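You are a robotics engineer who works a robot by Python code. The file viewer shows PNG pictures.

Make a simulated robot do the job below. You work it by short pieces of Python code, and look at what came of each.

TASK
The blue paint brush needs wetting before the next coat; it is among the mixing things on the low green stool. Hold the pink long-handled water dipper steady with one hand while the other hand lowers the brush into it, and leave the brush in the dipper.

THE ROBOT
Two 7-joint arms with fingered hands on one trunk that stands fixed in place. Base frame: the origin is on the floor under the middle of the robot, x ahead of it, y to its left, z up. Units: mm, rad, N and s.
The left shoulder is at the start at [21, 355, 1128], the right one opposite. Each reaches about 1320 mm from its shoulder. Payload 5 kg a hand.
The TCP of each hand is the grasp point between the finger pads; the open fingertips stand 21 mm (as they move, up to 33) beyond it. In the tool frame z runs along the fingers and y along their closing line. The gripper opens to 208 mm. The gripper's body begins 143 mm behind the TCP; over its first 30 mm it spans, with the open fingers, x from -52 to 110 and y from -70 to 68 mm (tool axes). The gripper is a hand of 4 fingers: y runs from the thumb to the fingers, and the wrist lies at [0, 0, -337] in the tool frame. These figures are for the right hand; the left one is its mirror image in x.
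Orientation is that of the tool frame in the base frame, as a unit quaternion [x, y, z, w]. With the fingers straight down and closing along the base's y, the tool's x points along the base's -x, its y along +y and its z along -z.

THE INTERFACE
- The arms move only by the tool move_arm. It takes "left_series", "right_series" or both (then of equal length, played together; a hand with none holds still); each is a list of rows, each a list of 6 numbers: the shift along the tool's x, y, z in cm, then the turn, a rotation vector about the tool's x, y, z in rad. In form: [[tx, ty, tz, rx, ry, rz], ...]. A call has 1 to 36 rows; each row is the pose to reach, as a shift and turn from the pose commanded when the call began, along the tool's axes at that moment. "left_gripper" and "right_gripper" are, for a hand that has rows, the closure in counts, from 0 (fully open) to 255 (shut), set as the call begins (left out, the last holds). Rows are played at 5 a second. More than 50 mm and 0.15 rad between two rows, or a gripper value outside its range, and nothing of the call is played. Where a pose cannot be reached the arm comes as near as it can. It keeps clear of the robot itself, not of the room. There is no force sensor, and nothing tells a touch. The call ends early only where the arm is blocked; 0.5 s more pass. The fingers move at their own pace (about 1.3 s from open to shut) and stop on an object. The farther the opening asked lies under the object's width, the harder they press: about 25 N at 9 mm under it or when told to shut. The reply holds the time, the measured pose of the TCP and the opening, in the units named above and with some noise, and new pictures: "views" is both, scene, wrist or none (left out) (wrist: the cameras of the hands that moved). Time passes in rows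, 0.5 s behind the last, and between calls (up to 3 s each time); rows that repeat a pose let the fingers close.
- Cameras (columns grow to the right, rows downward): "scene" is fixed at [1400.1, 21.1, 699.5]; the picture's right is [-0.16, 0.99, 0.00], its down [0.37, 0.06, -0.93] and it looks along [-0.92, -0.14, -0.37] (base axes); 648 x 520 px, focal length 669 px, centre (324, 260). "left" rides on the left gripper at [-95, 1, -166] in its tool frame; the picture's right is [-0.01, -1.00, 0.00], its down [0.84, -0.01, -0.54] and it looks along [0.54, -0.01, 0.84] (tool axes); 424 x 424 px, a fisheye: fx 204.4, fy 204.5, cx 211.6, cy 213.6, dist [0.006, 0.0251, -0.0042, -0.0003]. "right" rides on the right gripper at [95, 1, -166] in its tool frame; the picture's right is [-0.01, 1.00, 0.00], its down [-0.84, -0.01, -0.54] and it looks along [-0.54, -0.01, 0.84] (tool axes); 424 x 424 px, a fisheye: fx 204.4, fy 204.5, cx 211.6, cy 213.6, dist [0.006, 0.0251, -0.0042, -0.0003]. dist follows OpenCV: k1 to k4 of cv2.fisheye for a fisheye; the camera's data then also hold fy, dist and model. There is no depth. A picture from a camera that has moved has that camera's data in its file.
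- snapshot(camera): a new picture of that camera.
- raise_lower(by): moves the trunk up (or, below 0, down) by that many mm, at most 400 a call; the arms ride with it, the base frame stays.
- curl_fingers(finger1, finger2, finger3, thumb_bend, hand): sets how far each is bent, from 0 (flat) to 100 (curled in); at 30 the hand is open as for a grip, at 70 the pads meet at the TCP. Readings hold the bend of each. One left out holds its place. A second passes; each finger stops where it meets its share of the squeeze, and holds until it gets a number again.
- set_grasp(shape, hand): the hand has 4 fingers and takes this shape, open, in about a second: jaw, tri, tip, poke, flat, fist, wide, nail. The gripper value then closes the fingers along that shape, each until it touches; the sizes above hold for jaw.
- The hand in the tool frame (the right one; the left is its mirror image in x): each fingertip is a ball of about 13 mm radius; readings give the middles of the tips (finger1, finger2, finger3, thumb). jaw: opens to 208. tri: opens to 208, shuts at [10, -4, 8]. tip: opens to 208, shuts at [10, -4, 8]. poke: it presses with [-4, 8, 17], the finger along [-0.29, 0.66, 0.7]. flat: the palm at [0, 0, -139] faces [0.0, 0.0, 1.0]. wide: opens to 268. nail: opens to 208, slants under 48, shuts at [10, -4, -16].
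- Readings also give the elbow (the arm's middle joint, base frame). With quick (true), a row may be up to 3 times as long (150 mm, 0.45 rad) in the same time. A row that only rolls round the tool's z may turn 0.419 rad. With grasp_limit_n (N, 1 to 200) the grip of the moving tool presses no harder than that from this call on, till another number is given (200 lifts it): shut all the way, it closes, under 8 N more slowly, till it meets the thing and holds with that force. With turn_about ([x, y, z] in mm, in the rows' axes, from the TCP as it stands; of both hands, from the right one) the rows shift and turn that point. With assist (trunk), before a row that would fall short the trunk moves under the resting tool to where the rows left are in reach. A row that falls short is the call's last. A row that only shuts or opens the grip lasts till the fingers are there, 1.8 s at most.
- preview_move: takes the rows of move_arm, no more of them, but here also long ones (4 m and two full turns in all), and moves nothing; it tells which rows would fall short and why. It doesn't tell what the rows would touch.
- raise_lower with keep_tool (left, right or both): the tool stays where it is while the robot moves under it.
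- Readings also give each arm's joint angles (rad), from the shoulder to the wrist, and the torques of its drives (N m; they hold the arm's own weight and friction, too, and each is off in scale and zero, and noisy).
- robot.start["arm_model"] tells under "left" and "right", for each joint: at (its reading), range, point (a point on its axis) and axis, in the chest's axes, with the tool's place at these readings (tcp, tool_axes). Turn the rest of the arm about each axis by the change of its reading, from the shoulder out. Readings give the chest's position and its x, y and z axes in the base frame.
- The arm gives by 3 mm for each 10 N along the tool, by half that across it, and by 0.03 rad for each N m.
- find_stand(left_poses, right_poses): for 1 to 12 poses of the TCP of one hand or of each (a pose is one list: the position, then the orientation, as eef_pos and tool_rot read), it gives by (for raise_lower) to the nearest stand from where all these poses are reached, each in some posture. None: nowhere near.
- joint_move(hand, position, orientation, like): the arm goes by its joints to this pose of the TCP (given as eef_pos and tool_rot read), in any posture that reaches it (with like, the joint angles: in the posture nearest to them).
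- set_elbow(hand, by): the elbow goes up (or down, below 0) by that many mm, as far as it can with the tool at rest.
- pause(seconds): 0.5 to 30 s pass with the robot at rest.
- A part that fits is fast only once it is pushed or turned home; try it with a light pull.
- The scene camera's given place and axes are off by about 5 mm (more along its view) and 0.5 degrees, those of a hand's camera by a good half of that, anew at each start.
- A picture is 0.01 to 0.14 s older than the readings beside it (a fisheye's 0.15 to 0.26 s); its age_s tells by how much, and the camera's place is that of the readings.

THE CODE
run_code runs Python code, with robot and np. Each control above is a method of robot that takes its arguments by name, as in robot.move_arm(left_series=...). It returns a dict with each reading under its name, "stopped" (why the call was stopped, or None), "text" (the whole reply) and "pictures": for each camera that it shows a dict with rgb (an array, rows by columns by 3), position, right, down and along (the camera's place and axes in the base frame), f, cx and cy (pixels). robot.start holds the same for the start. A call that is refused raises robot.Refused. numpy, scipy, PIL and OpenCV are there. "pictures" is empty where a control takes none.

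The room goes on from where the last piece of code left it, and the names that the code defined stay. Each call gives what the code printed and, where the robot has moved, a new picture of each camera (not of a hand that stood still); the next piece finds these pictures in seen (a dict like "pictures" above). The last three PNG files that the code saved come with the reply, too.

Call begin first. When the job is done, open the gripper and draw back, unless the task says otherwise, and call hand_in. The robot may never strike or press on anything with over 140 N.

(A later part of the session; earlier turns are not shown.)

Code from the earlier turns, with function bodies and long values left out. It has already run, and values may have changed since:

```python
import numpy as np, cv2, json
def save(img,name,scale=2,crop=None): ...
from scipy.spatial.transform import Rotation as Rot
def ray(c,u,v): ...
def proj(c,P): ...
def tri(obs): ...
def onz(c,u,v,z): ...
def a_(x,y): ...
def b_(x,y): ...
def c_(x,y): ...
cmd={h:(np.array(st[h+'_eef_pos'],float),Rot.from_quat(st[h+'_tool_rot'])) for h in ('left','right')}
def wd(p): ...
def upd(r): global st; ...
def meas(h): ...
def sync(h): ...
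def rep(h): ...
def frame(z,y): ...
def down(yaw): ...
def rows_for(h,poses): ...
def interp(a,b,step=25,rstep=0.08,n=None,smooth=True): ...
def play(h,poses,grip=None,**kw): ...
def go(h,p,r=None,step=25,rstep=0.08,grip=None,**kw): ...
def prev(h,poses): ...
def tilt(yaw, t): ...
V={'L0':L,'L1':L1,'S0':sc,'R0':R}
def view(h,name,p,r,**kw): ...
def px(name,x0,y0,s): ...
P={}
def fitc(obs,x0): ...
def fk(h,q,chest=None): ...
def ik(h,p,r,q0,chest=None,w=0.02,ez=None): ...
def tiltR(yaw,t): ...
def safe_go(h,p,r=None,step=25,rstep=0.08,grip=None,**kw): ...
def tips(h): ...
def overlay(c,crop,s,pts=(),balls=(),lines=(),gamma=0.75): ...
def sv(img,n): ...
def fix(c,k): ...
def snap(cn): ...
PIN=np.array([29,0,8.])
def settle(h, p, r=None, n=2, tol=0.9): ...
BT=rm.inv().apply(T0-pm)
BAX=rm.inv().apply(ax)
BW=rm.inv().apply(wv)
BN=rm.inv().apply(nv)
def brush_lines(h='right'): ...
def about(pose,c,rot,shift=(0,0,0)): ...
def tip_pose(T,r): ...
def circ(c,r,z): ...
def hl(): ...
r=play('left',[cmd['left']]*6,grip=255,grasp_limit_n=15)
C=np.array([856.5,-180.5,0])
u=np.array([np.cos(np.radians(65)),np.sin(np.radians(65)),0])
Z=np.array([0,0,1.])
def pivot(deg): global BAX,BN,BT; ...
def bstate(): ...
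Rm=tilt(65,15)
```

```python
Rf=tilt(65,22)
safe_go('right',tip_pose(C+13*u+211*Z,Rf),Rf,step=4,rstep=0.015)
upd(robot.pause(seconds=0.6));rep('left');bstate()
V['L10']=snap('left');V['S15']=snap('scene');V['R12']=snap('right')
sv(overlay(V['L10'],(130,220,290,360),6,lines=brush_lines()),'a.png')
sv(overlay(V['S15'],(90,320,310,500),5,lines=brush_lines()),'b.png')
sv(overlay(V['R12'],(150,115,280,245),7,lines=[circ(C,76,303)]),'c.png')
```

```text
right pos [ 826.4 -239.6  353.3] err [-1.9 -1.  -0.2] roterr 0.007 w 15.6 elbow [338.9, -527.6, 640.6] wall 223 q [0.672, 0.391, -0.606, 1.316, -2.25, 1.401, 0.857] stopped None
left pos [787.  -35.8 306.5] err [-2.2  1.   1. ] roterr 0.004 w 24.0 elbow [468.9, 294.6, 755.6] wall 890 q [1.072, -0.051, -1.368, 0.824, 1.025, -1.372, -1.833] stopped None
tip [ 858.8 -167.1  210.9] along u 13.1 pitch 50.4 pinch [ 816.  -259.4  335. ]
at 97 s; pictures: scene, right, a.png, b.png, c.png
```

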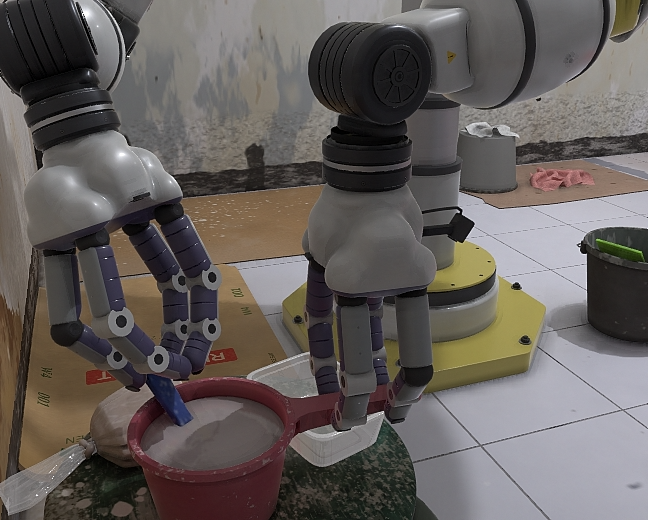

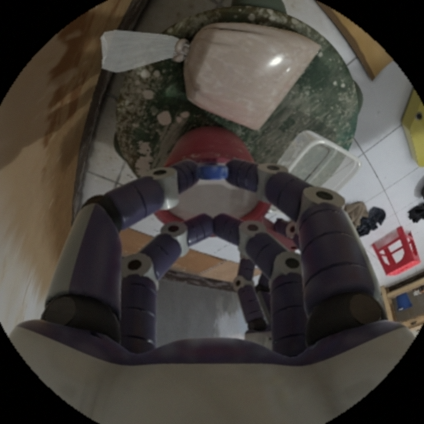

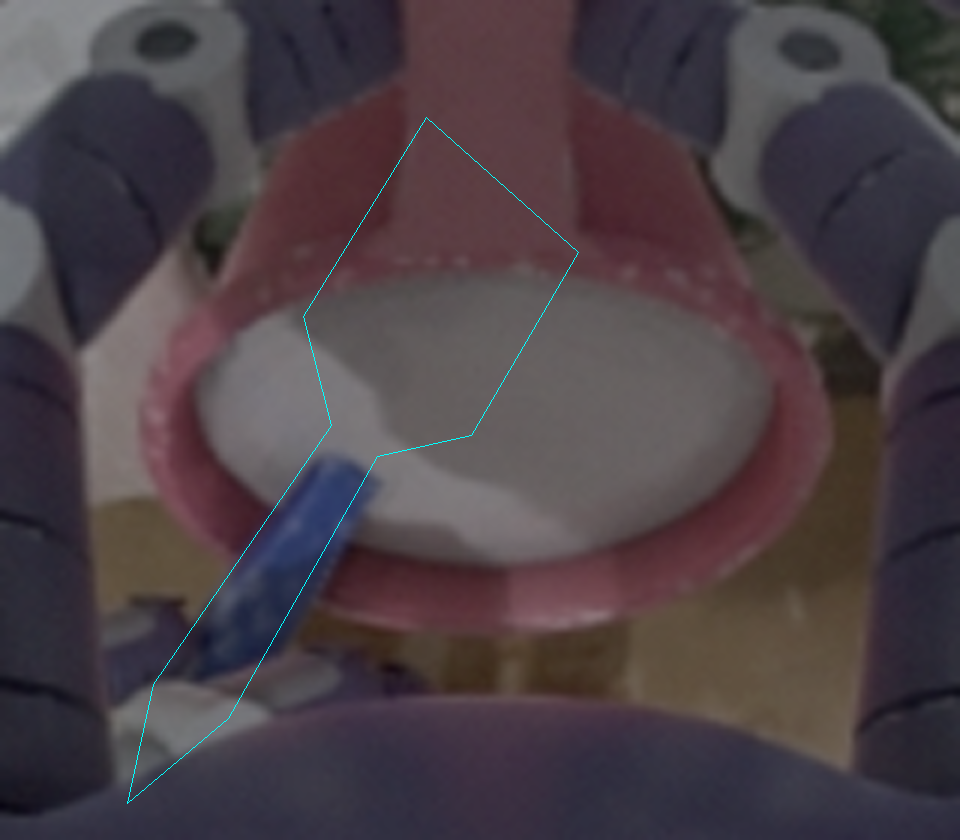

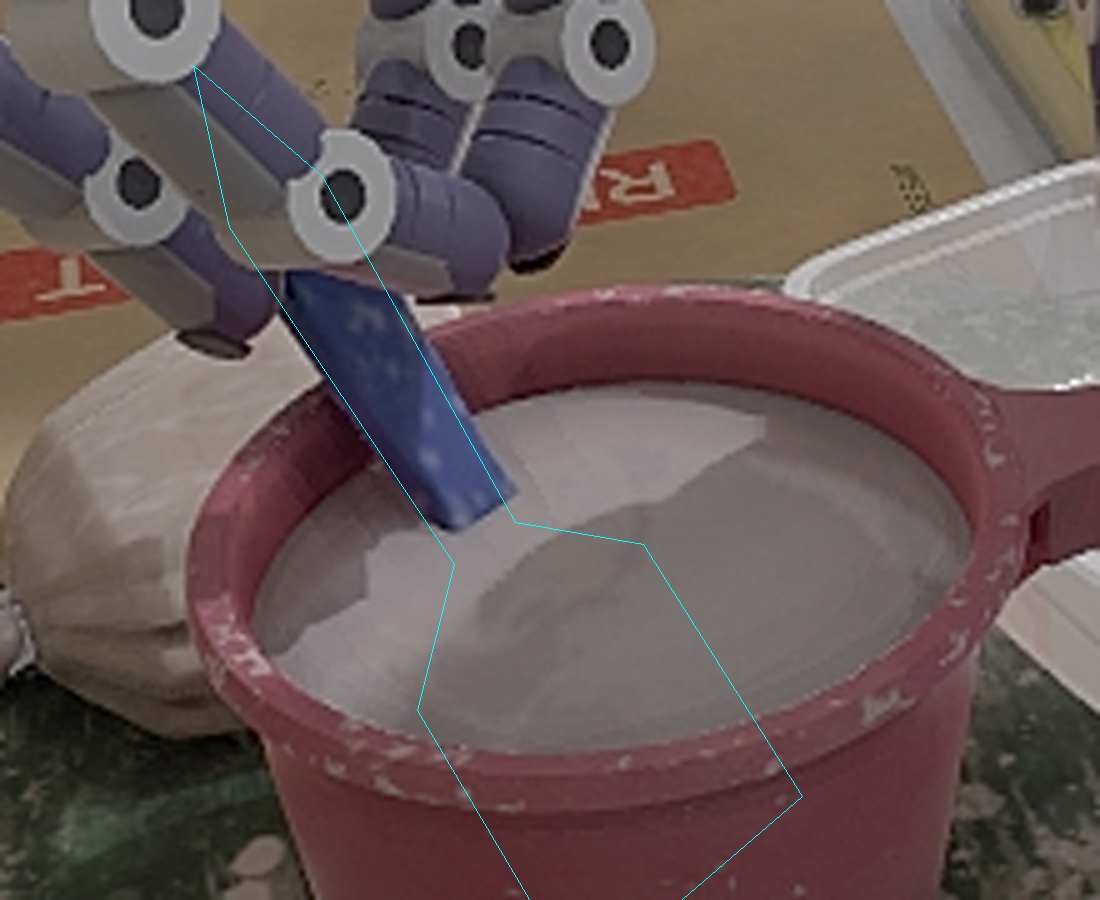

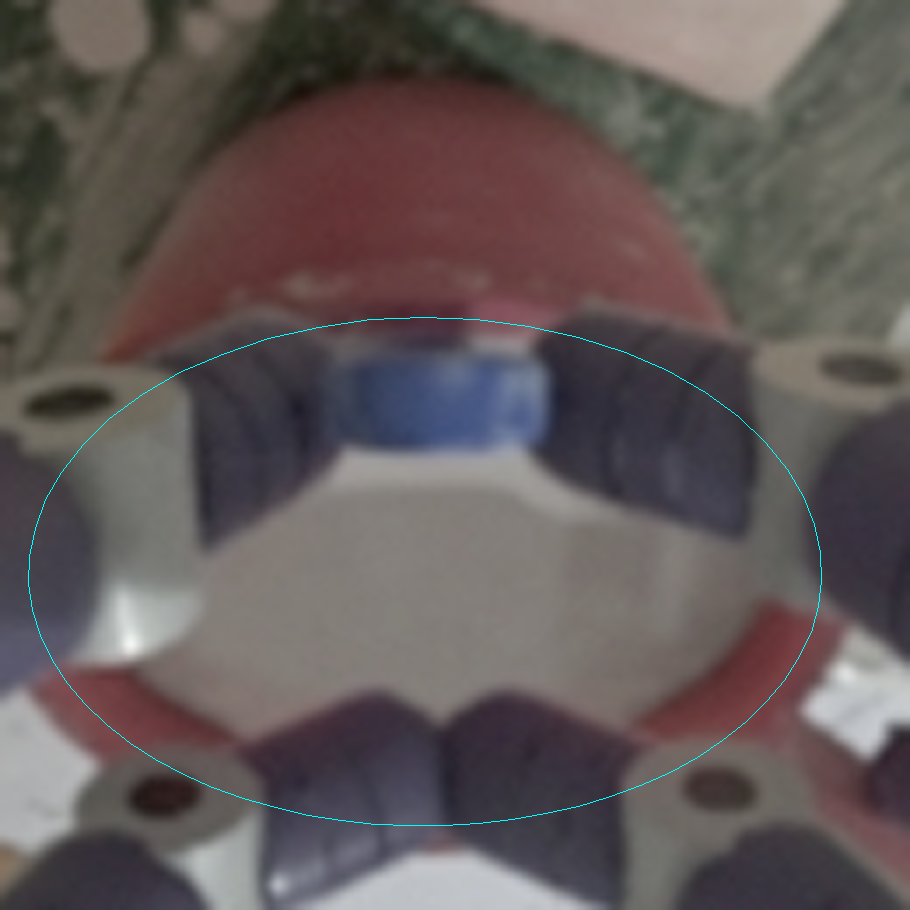

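```python
pivot(-1.8);bstate()
a_w=Rf.apply(BAX);n_w=Rf.apply(BN)
safe_go('right',cmd['right'][0]+7*a_w-2*n_w,Rf,step=1.5)
upd(robot.pause(seconds=0.8));rep('left');bstate()
V['L11']=snap('left');V['S16']=snap('scene');V['R13']=snap('right')
sv(overlay(V['S16'],(90,320,310,500),5,lines=brush_lines()),'b.png')
sv(np.hstack([overlay(V[k],(170,135,260,215),8) for k in ('R12','R13')]),'c.png')
```

```text
tip [ 860.4 -163.6  214.2] along u 17.0 pitch 48.6 pinch [ 816.  -259.4  335. ]
right pos [ 828.7 -235.6  347.4] err [-0.9  0.2  0.5] roterr 0.010 w 15.6 elbow [338.1, -527.0, 638.4] wall 224 q [0.672, 0.384, -0.611, 1.3, -2.253, 1.391, 0.852] stopped None
left pos [787.  -35.8 306.5] err [-2.2  1.   1. ] roterr 0.004 w 24.0 elbow [468.9, 294.6, 755.6] wall 890 q [1.072, -0.051, -1.368, 0.822, 1.025, -1.372, -1.833] stopped None
tip [ 862.9 -161.8  208.3] along u 19.7 pitch 48.8 pinch [ 818.6 -257.3  329.3]
at 99 s; pictures: scene, right, b.png, c.png
```

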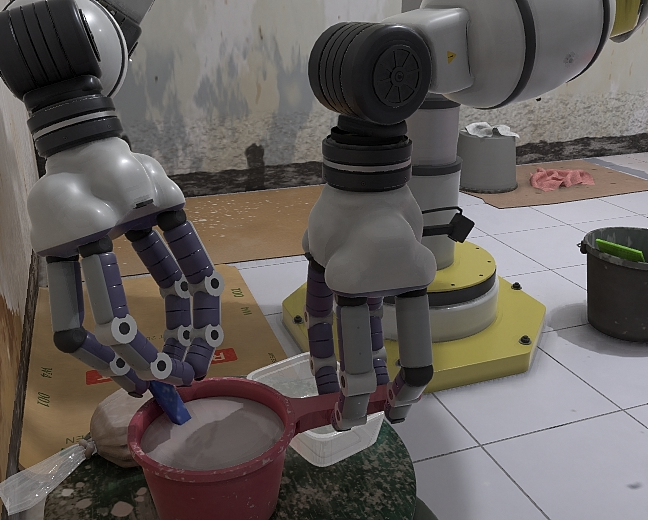

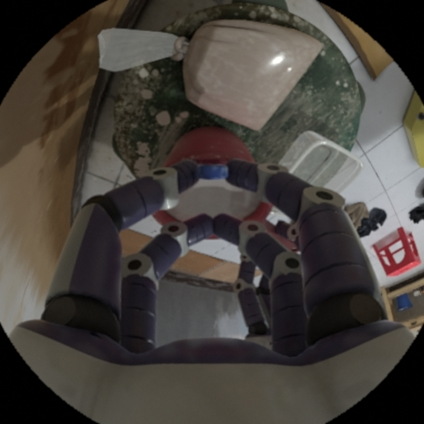

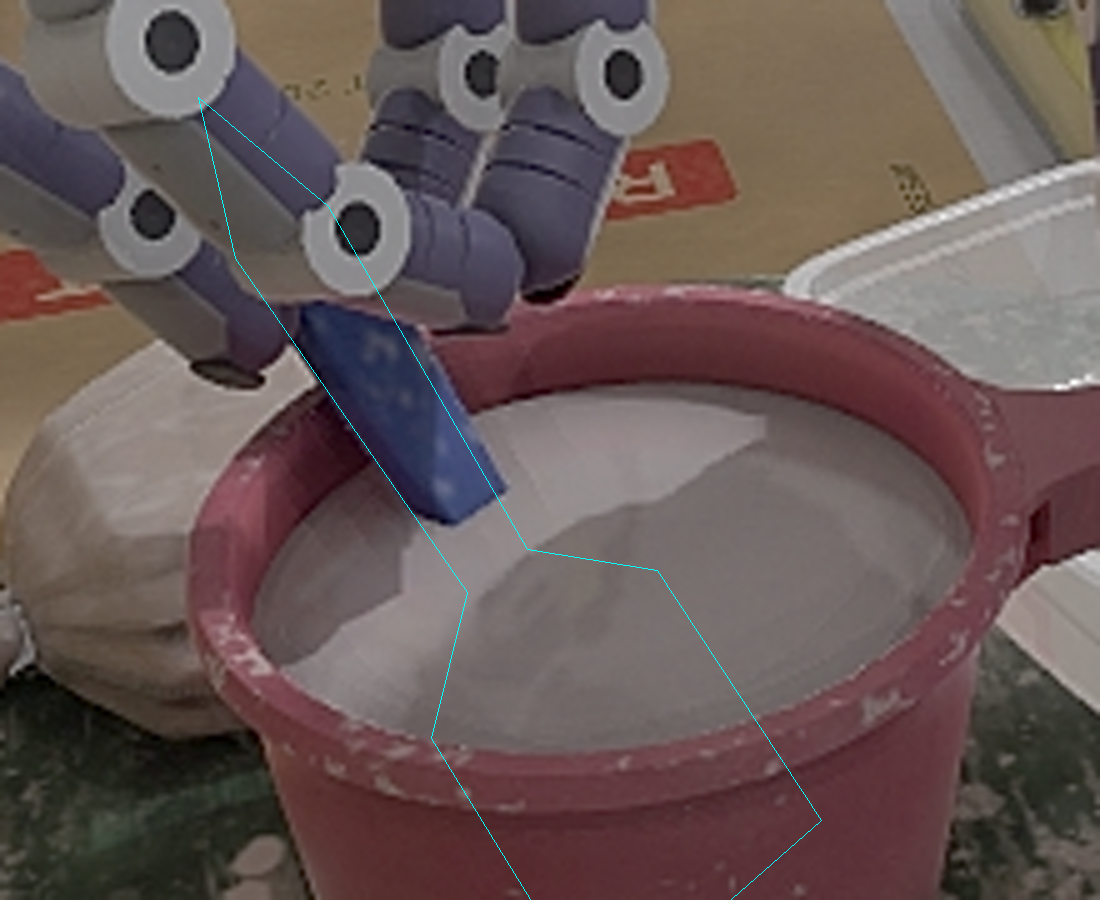

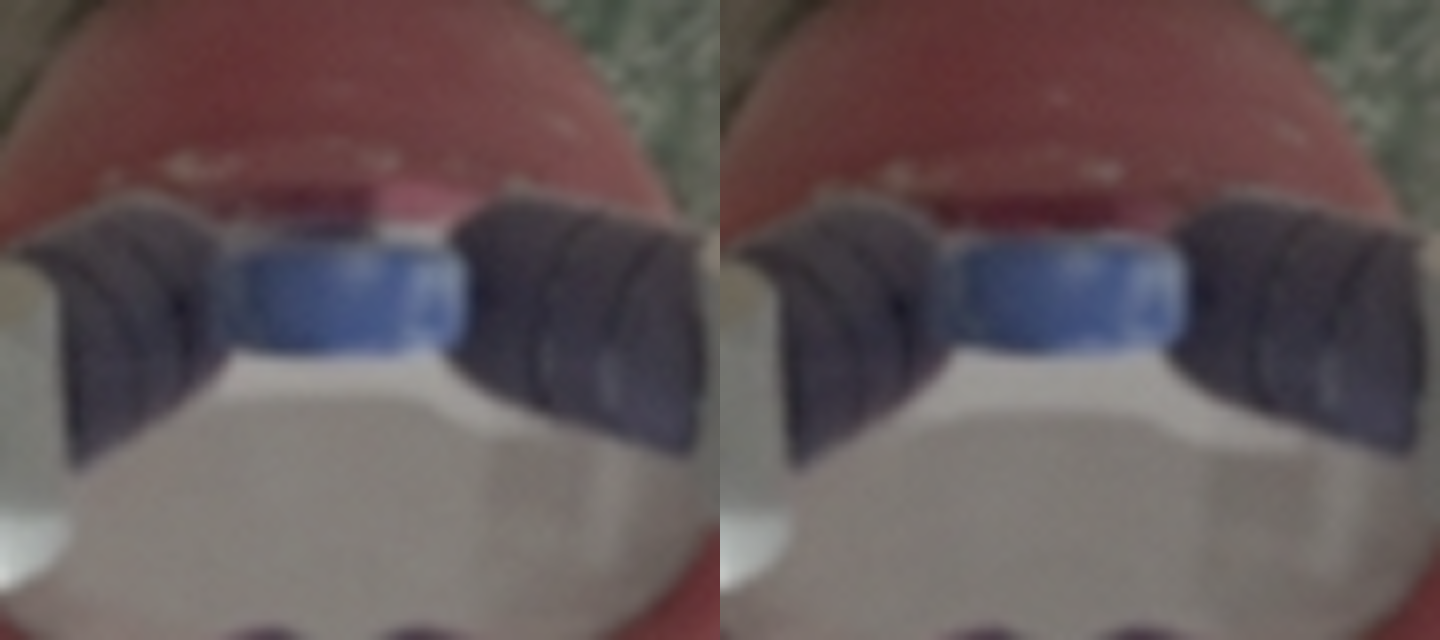

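```python
r=play('right',[cmd['right']]*6,grip=255,grasp_limit_n=3);print(r['right_fingertips'])
A=snap('scene')
r=play('right',[cmd['right']]*8,grip=195);print(r['right_fingertips'])
upd(robot.pause(seconds=1.5))
V['S17']=snap('scene');V['R14']=snap('right');V['L12']=snap('left')
sv(np.hstack([overlay(x,(90,320,310,500),4) for x in (A,V['S17'])]),'a.png')
sv(overlay(V['R14'],(150,115,280,245),7),'b.png')
sv(overlay(V['L12'],(130,220,290,360),6),'c.png')
```

```text
right pos [ 828.7 -235.7  347.6] err [-0.9  0.1  0.7] roterr 0.005 w 16.4 elbow [339.1, -526.4, 641.0] wall 224 q [0.672, 0.384, -0.611, 1.302, -2.253, 1.391, 0.853] stopped None
[[28.7, 23.5, 7.6], [-28.7, 12.4, 7.9], [-28.4, -11.1, 8.0], [30.0, -24.3, 8.1]]
right pos [ 828.7 -235.6  347.6] err [-0.9  0.2  0.7] roterr 0.006 w 50.1 elbow [339.1, -526.2, 636.3] wall 224 q [0.672, 0.384, -0.611, 1.302, -2.253, 1.391, 0.853] stopped None
[[28.6, 37.3, 8.1], [-29.2, 36.6, 9.0], [-28.7, -37.3, 8.4], [30.3, -38.7, 7.4]]
at 105 s; pictures: scene, right, a.png, b.png, c.png
```

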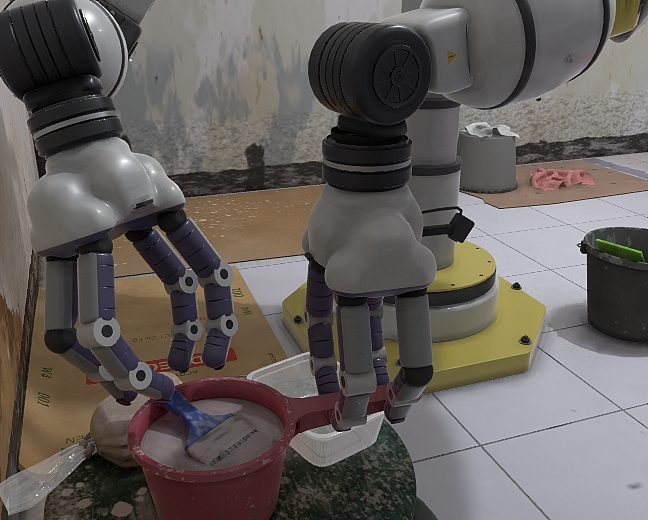

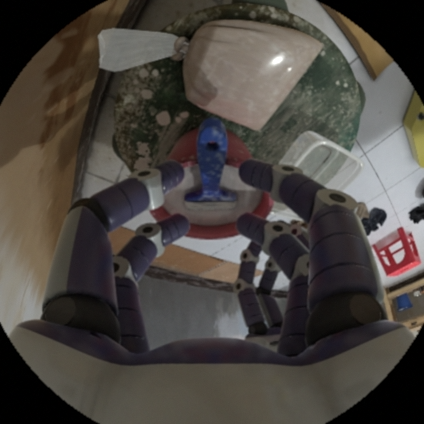

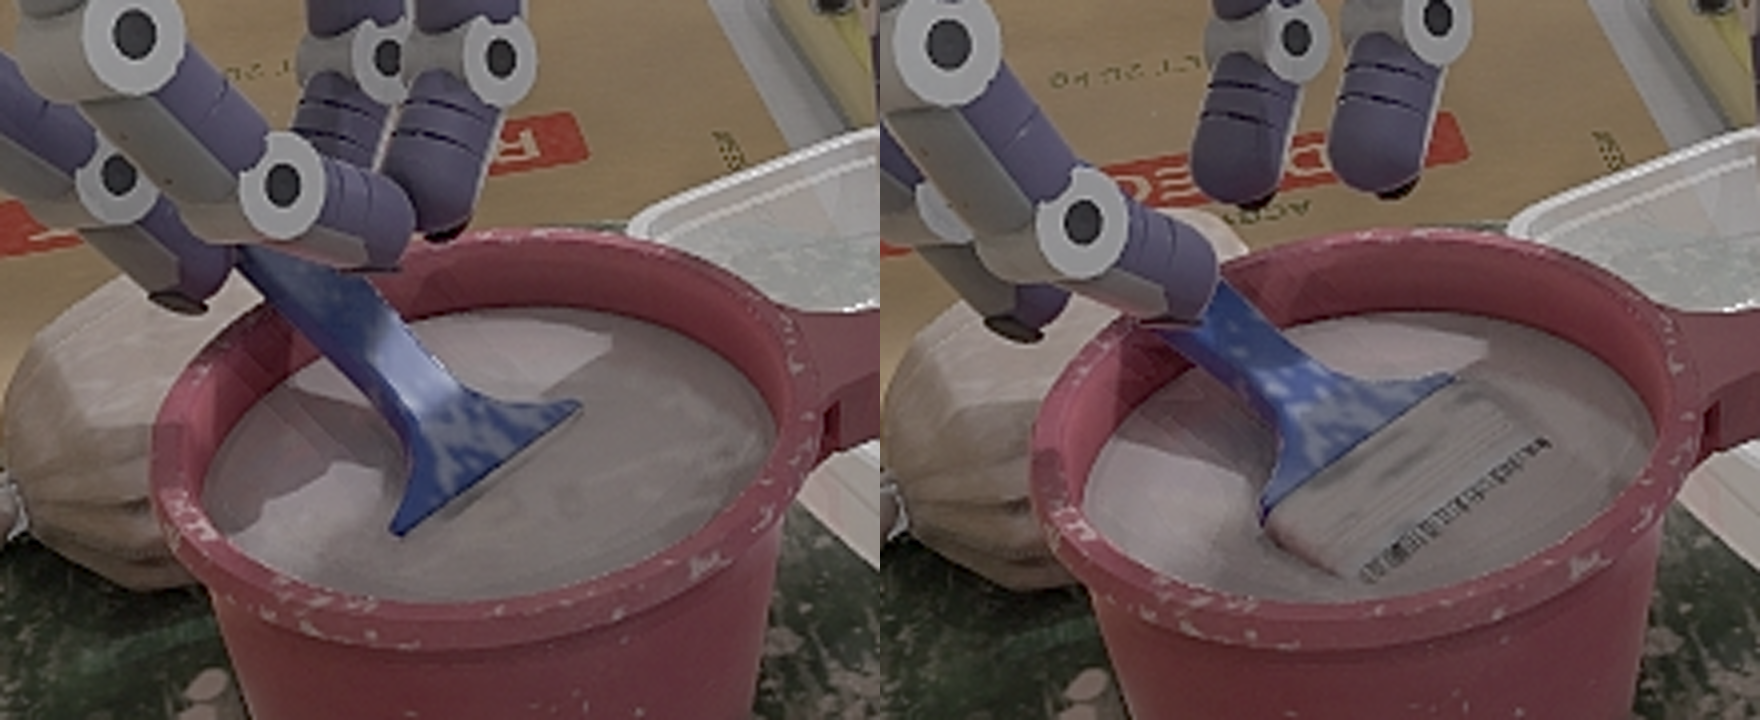

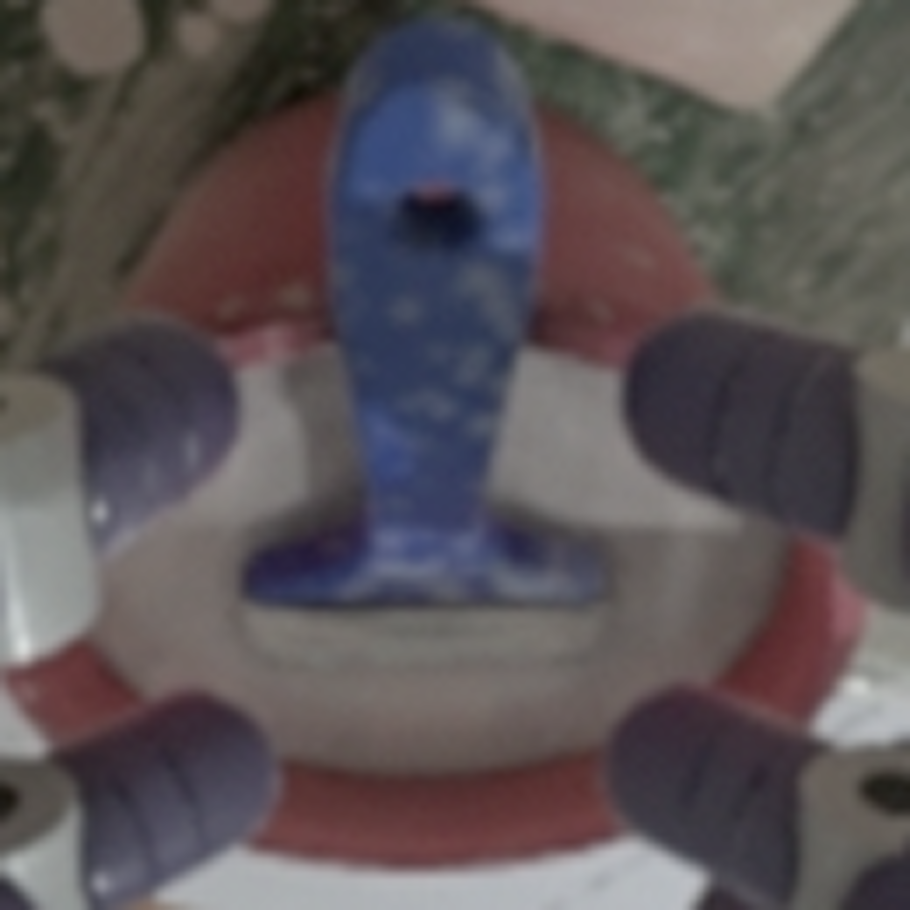

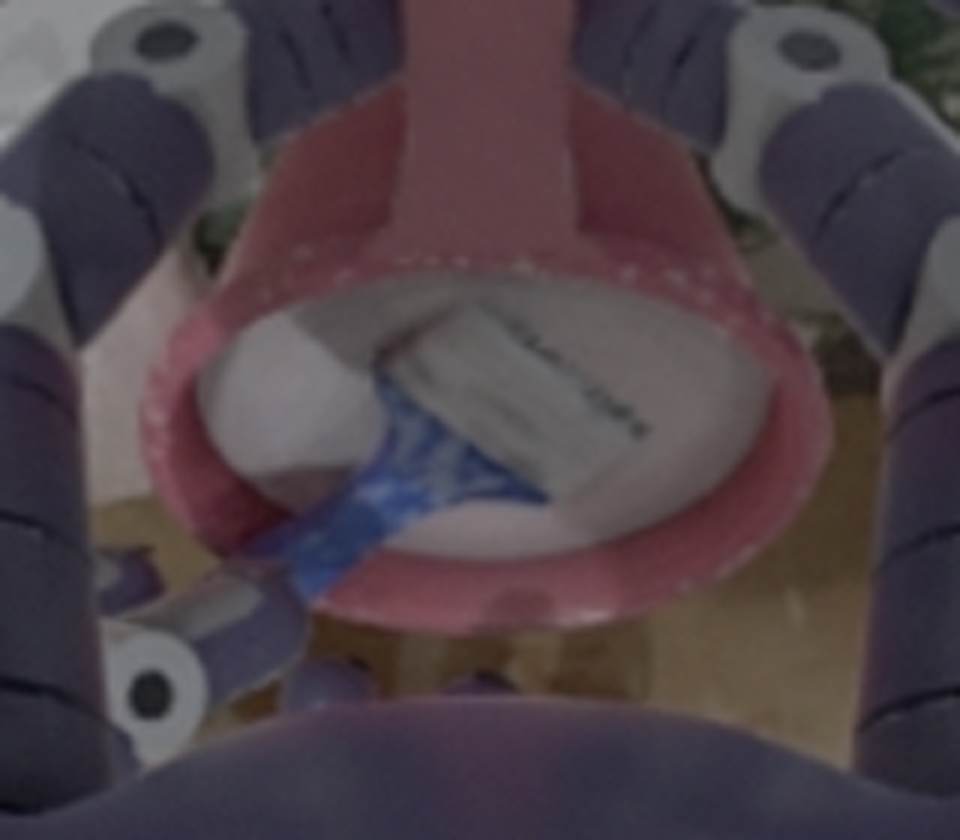

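```python
safe_go('right',cmd['right'][0]+np.array([0,8,50.]),Rf,step=8)
safe_go('right',[815,-215,470],tilt(65,14),step=15)
upd(robot.pause(seconds=1.0))
V['S18']=snap('scene');V['R15']=snap('right');V['L13']=snap('left')
upd(robot.pause(seconds=10))
V['S19']=snap('scene');V['R16']=snap('right');V['L14']=snap('left')
sv(np.hstack([overlay(V[k],(90,320,310,500),4) for k in ('S18','S19')]),'a.png')
sv(np.hstack([overlay(V[k],(150,70,280,230),6) for k in ('R15','R16')]),'b.png')
sv(np.hstack([overlay(V[k],(130,220,290,360),5) for k in ('L13','L14')]),'c.png')
```

```text
right pos [ 828.1 -227.8  396.3] err [-1.5  0.  -0.6] roterr 0.002 w 50.1 elbow [346.0, -526.6, 647.1] wall 220 q [0.693, 0.389, -0.593, 1.377, -2.255, 1.464, 0.906] stopped None
right pos [ 814.  -215.7  471.7] err [-1.  -0.7  1.7] roterr 0.003 w 50.1 elbow [385.6, -519.5, 678.9] wall 208 q [0.798, 0.374, -0.656, 1.454, -2.286, 1.67, 1.047] stopped None
at 119 s; pictures: scene, right, a.png, b.png, c.png
```

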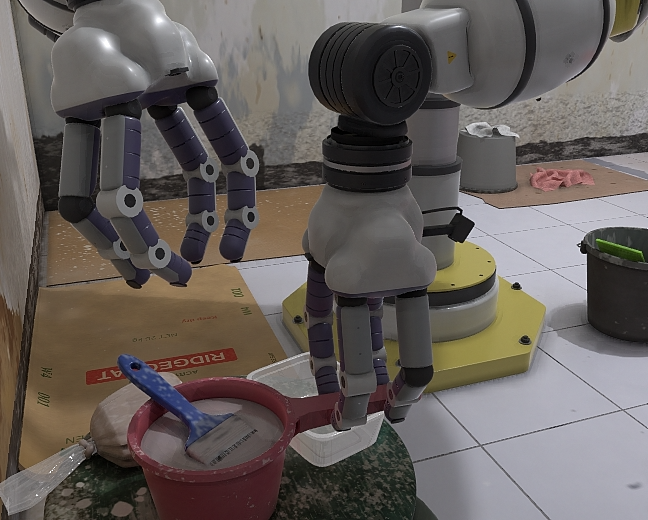

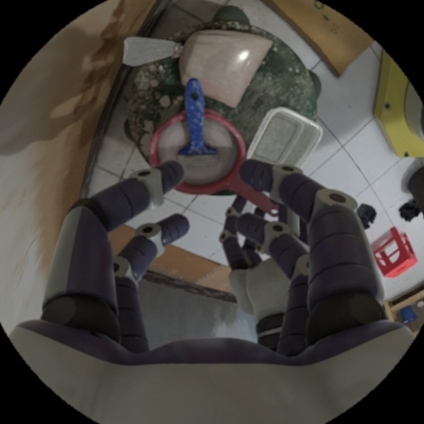

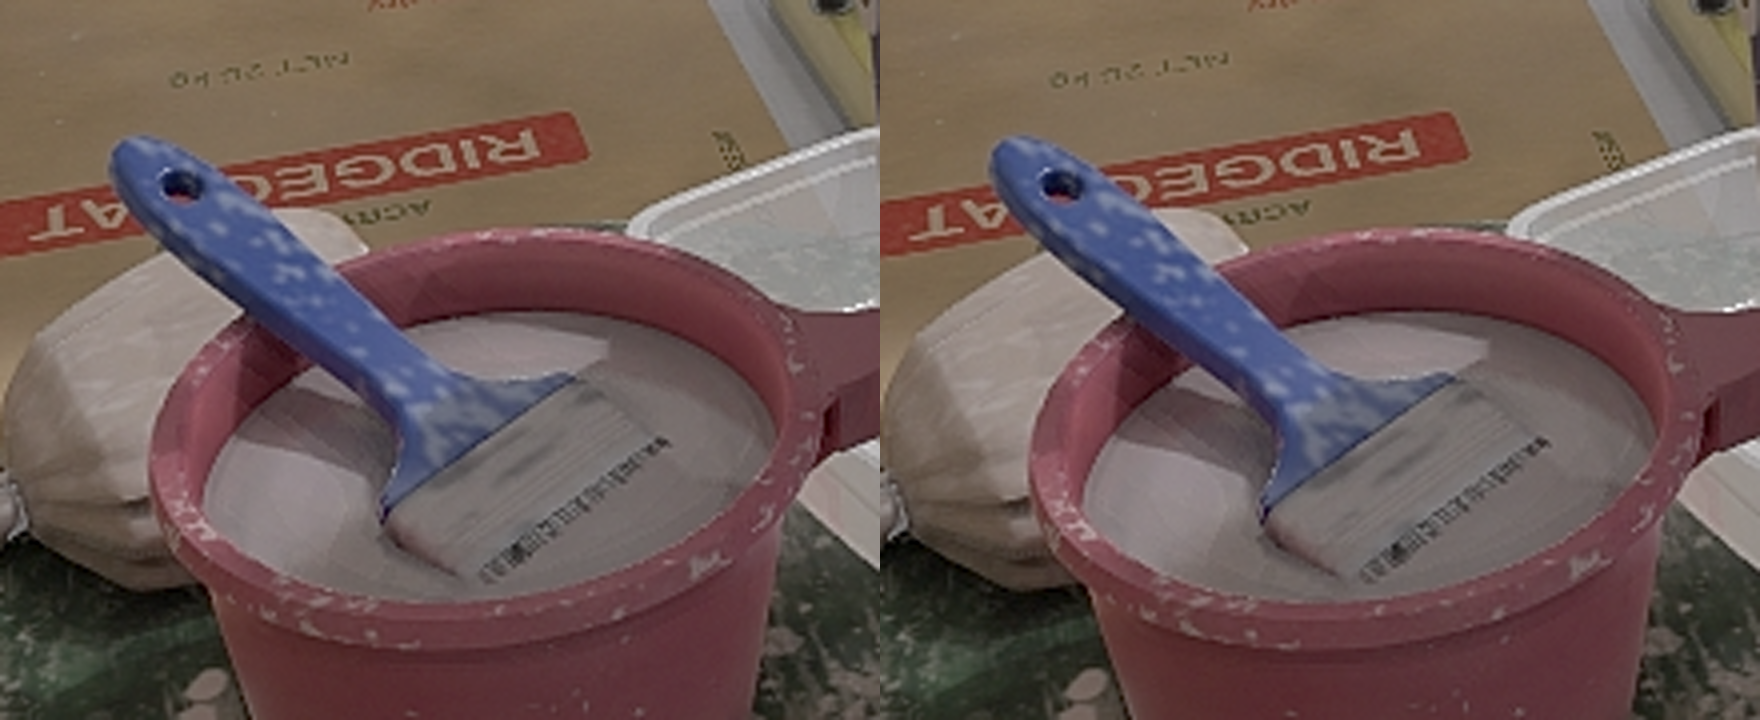

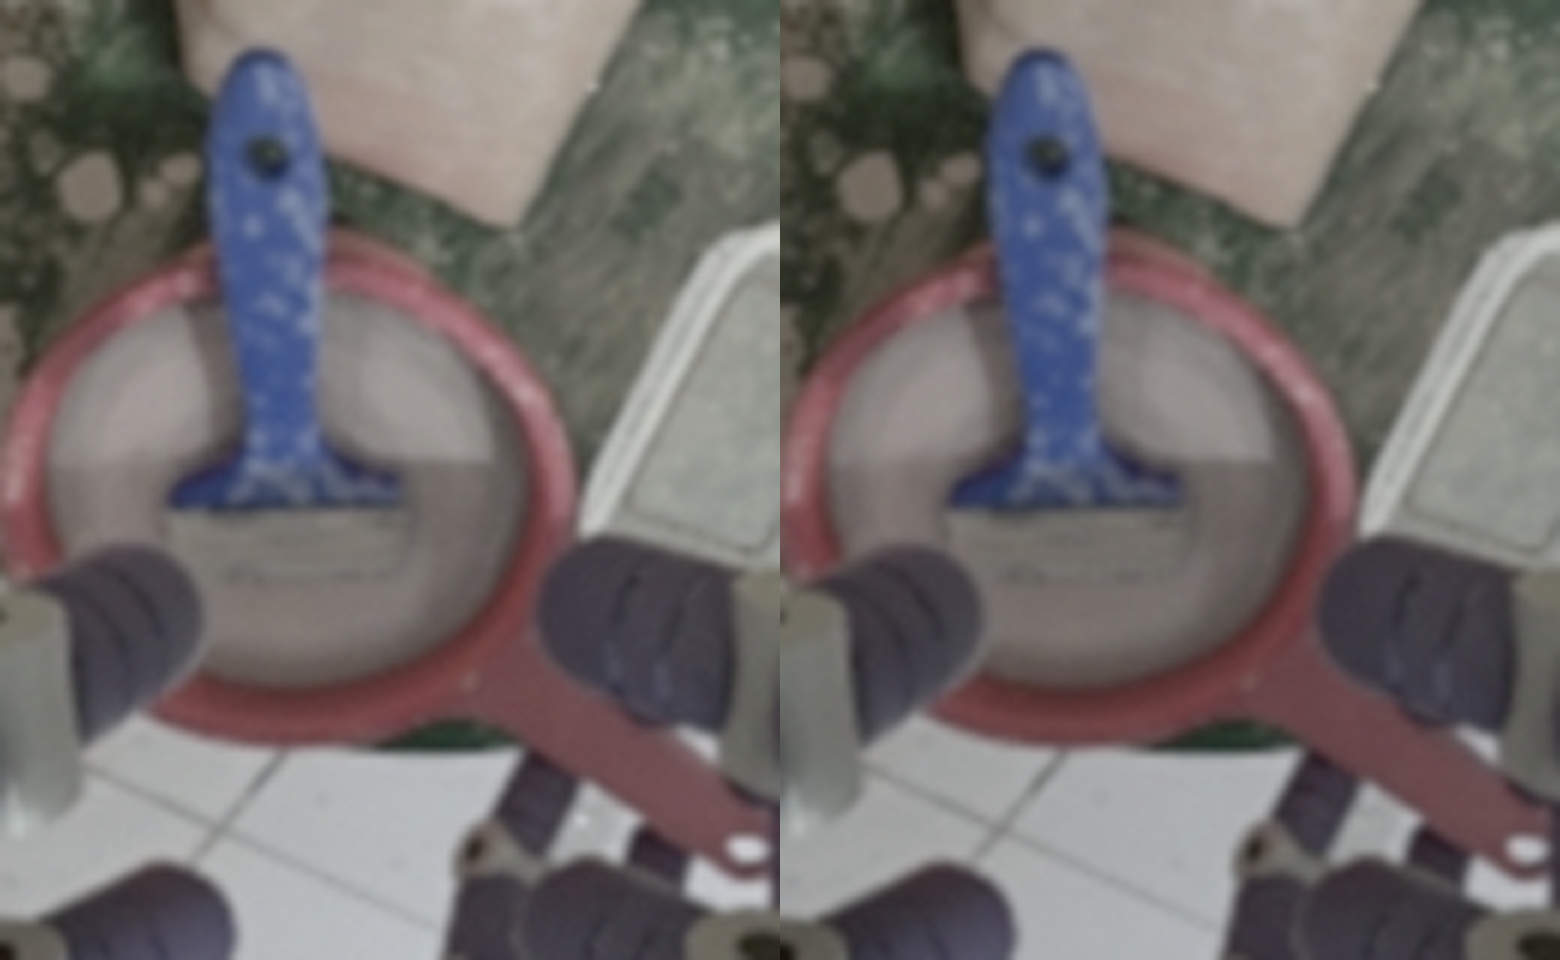

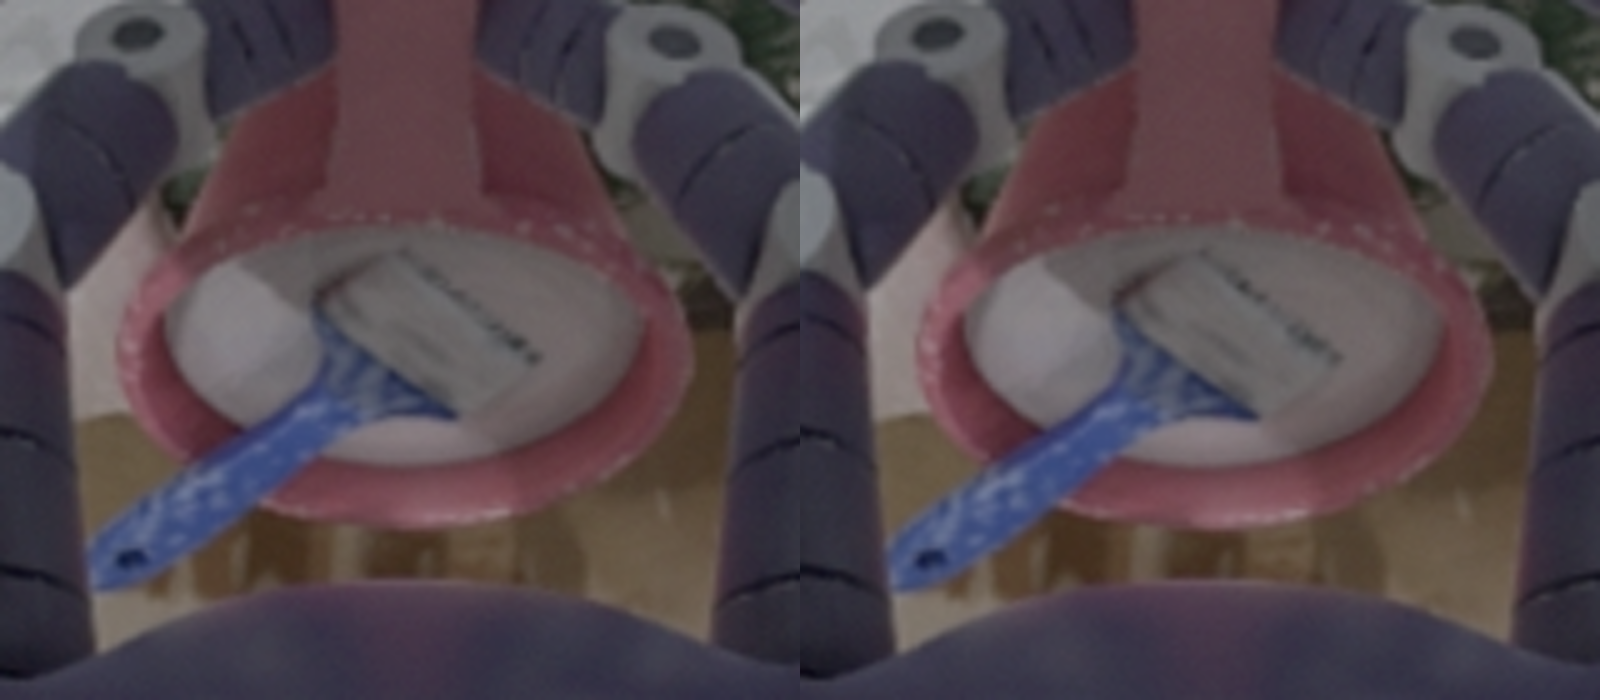

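```python
s=px('S19',90,320,4);rr=px('R16',150,70,6);ll=px('L14',130,220,5)
hole,e=tri([s(1060-880,184),rr(1047-780,158),ll(930-800,558)]);print('hole',hole,e)
s1_,e=tri([s(1457-880,376),rr(1186-780,505),ll(1115-800,315)]);print('sh1',s1_,e)
s2_,e=tri([s(1263-880,516),rr(948-780,505),ll(1260-800,418)]);print('sh2',s2_,e)
m=(s1_+s2_)/2;a=m-hole;print('len',np.linalg.norm(a));a/=np.linalg.norm(a);print('pitch',np.degrees(np.arcsin(-a[2])))
n_=np.cross(a,np.cross([0,0,1],a));n_/=np.linalg.norm(n_)
tip=m+65*a-6*n_;print('tip',tip,'radial',np.linalg.norm((tip-C)[:2]),'shoulder radial',np.linalg.norm((m-C)[:2]))
print('water level', fitc([s(1085-880,500),s(1400-880,311),s(1652-880,470),s(1560-880,345),s(1140-880,410),ll(965-800,335),ll(1210-800,466),ll(1445-800,320),ll(1050-800,430),ll(1380-800,420),rr(830-780,470),rr(1312-780,500),rr(1080-780,688)],[856,-181,285,72]))
```

```text
hole [ 806.5 -281.8  328.6] [0.7 1.5 1.2]
sh1 [ 825.9 -166.6  293.2] [0.2 1.8 1.9]
sh2 [ 888.5 -197.8  292. ] [0.7 2.  2. ]
len 117.41203170093604
pitch 17.827790584181752
tip [ 884.5 -128.7  267. ] radial 58.86981387325517 shoulder radial 1.851957775755217
water level (array([ 858.9, -179.3,  285.4,   72. ]), np.float64(1.1504115360600176))
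at 119 s; pictures: none, as the robot has not moved
```

```python
r=play('left',[cmd['left']]*4,grip=255,grasp_limit_n=4)
r=play('left',[cmd['left']]*8,grip=185);print(r['left_fingertips'])
safe_go('left',cmd['left'][0]+np.array([0,0,90.]),step=10)
safe_go('left',[730,130,500],step=25)
safe_go('right',[740,-170,530],tilt(55,20),step=20)
play('left',[cmd['left']]*7,grip=0)
play('right',[cmd['right']]*7,grip=0)
upd(robot.pause(seconds=5))
V['S20']=snap('scene');V['R17']=snap('right')
sv(np.vstack([overlay(V[k],(0,300,450,520),3) for k in ('S0','S20')]),'a.png')
sv(overlay(V['R17'],(60,20,330,260),4),'b.png')
```

```text
left pos [787.  -35.8 306.8] err [-2.2  1.   1.3] roterr 0.003 w 25.5 elbow [467.9, 294.6, 756.0] wall 890 q [1.072, -0.051, -1.367, 0.822, 1.026, -1.37, -1.834] stopped None
left pos [787.  -35.9 307.2] err [-2.2  0.9  1.7] roterr 0.003 w 56.3 elbow [467.9, 294.6, 756.0] wall 890 q [1.072, -0.051, -1.367, 0.822, 1.026, -1.37, -1.834] stopped None
[[-29.0, 41.3, 8.7], [28.7, 40.0, 9.4], [28.9, -41.1, 9.1], [-29.6, -41.8, 8.6]]
left pos [791.5 -37.1 394.5] err [ 2.3 -0.3 -1. ] roterr 0.004 w 56.3 elbow [489.5, 323.0, 784.2] wall 905 q [1.131, 0.005, -1.323, 0.986, 1.045, -1.499, -1.766] stopped None
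left pos [731.2 130.6 500.7] err [1.2 0.6 0.7] roterr 0.006 w 56.6 elbow [468.7, 522.5, 805.3] wall 1092 q [1.15, 0.403, -1.26, 1.541, 1.148, -1.665, -1.656] stopped None
right pos [ 740.2 -169.9  527.7] err [ 0.2  0.1 -2.3] roterr 0.004 w 50.1 elbow [338.9, -531.1, 643.9] wall 220 q [0.674, 0.387, -0.586, 1.789, -2.334, 1.731, 1.368] stopped None
left pos [731.5 130.3 500.9] err [1.5 0.3 0.9] roterr 0.000 w 207.6 elbow [466.7, 519.5, 806.4] wall 1090 q [1.15, 0.4, -1.262, 1.536, 1.148, -1.669, -1.658] stopped None
right pos [ 740.3 -169.8  528. ] err [ 0.3  0.2 -2. ] roterr 0.004 w 207.8 elbow [341.4, -531.0, 642.5] wall 219 q [0.675, 0.387, -0.586, 1.785, -2.328, 1.733, 1.365] stopped None
at 140 s; pictures: scene, right, left, a.png, b.png
```

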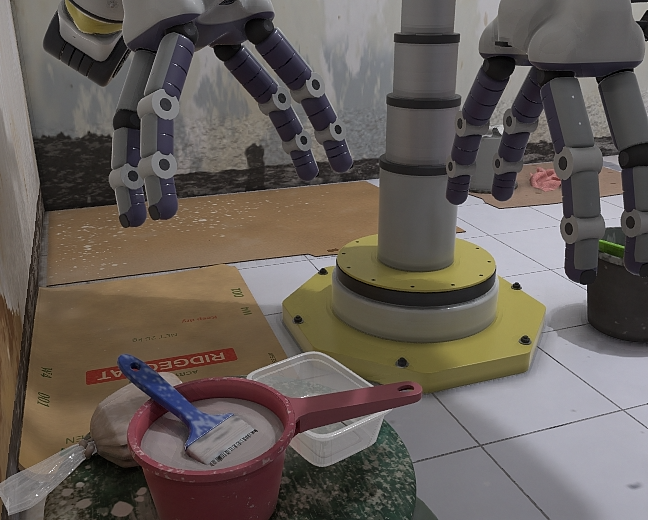

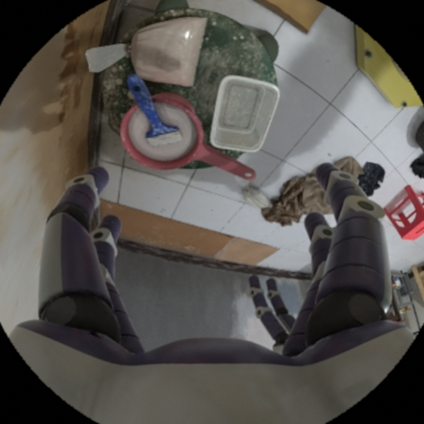

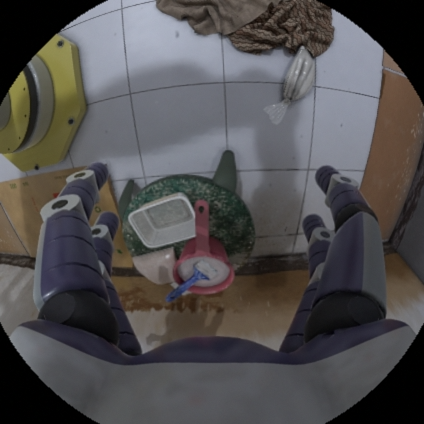

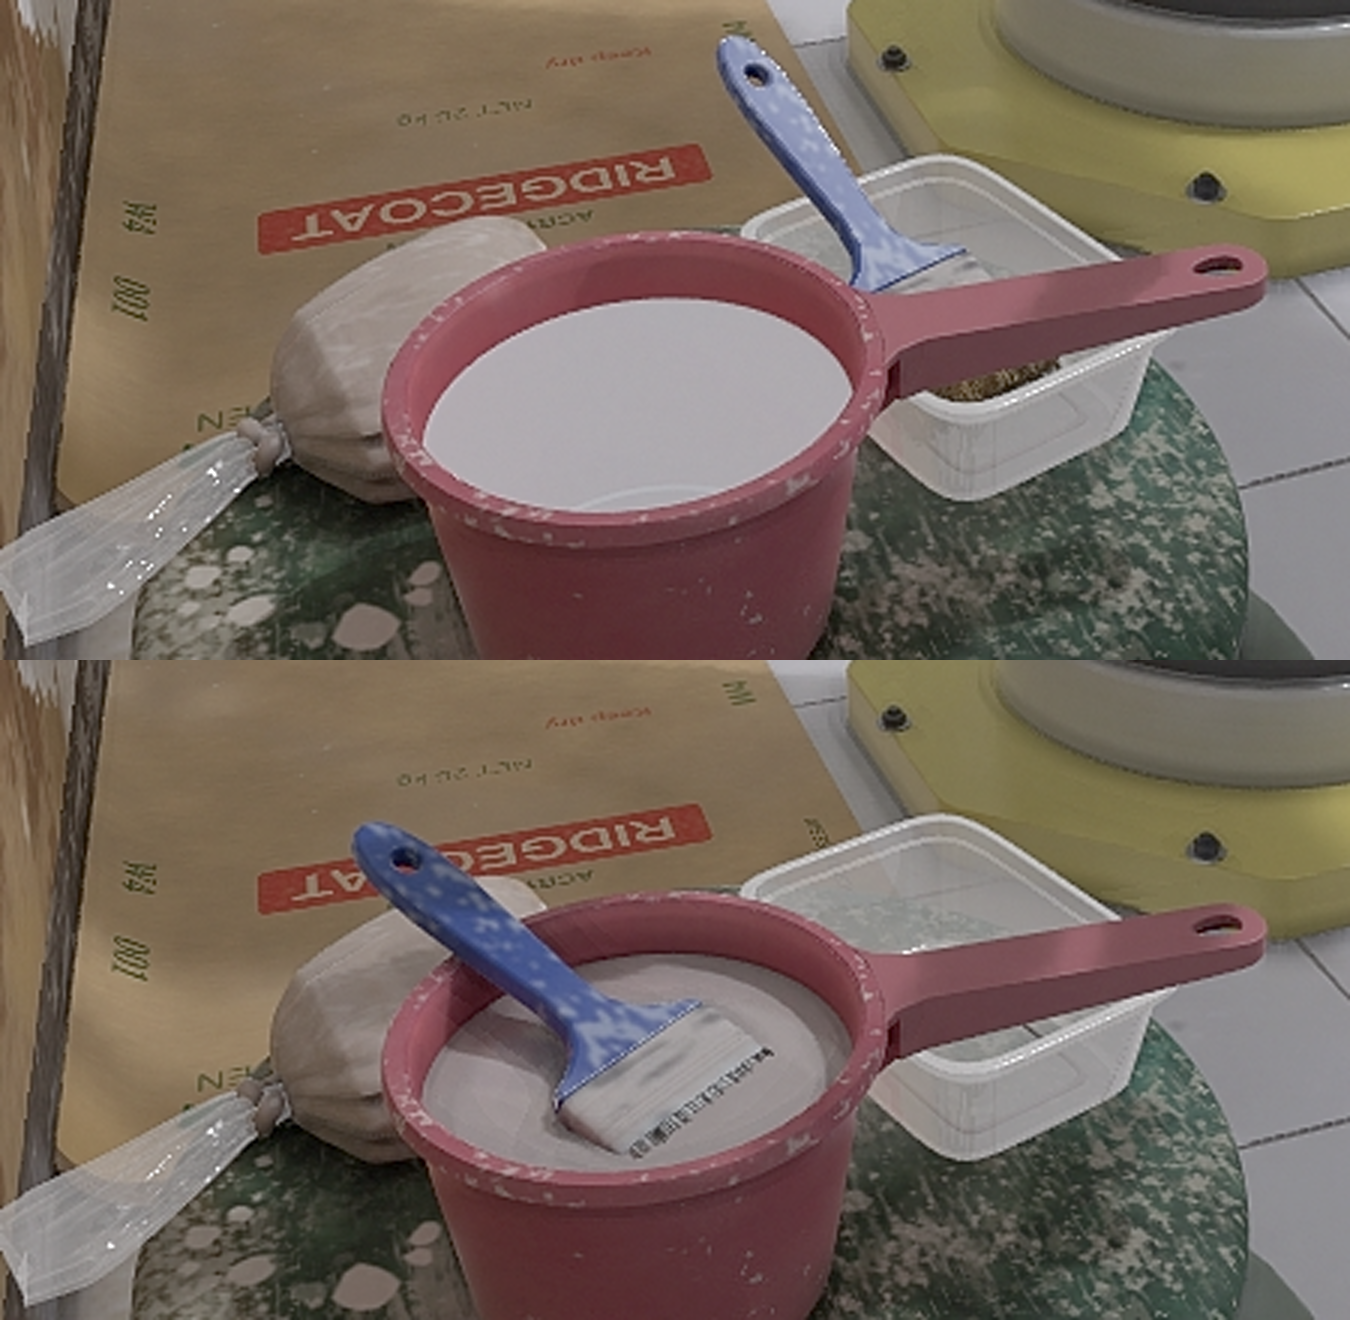

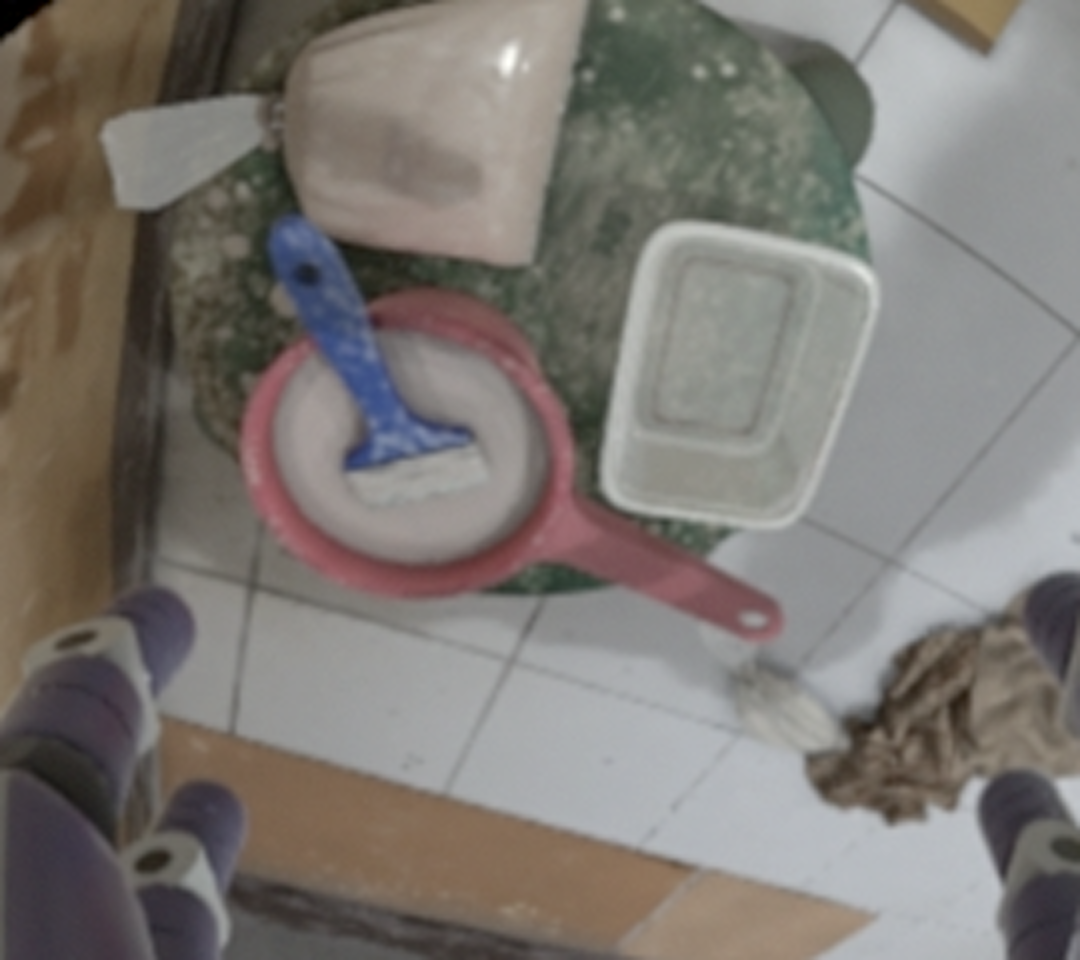

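Request:
hand_in()

```text
Handed in.
```

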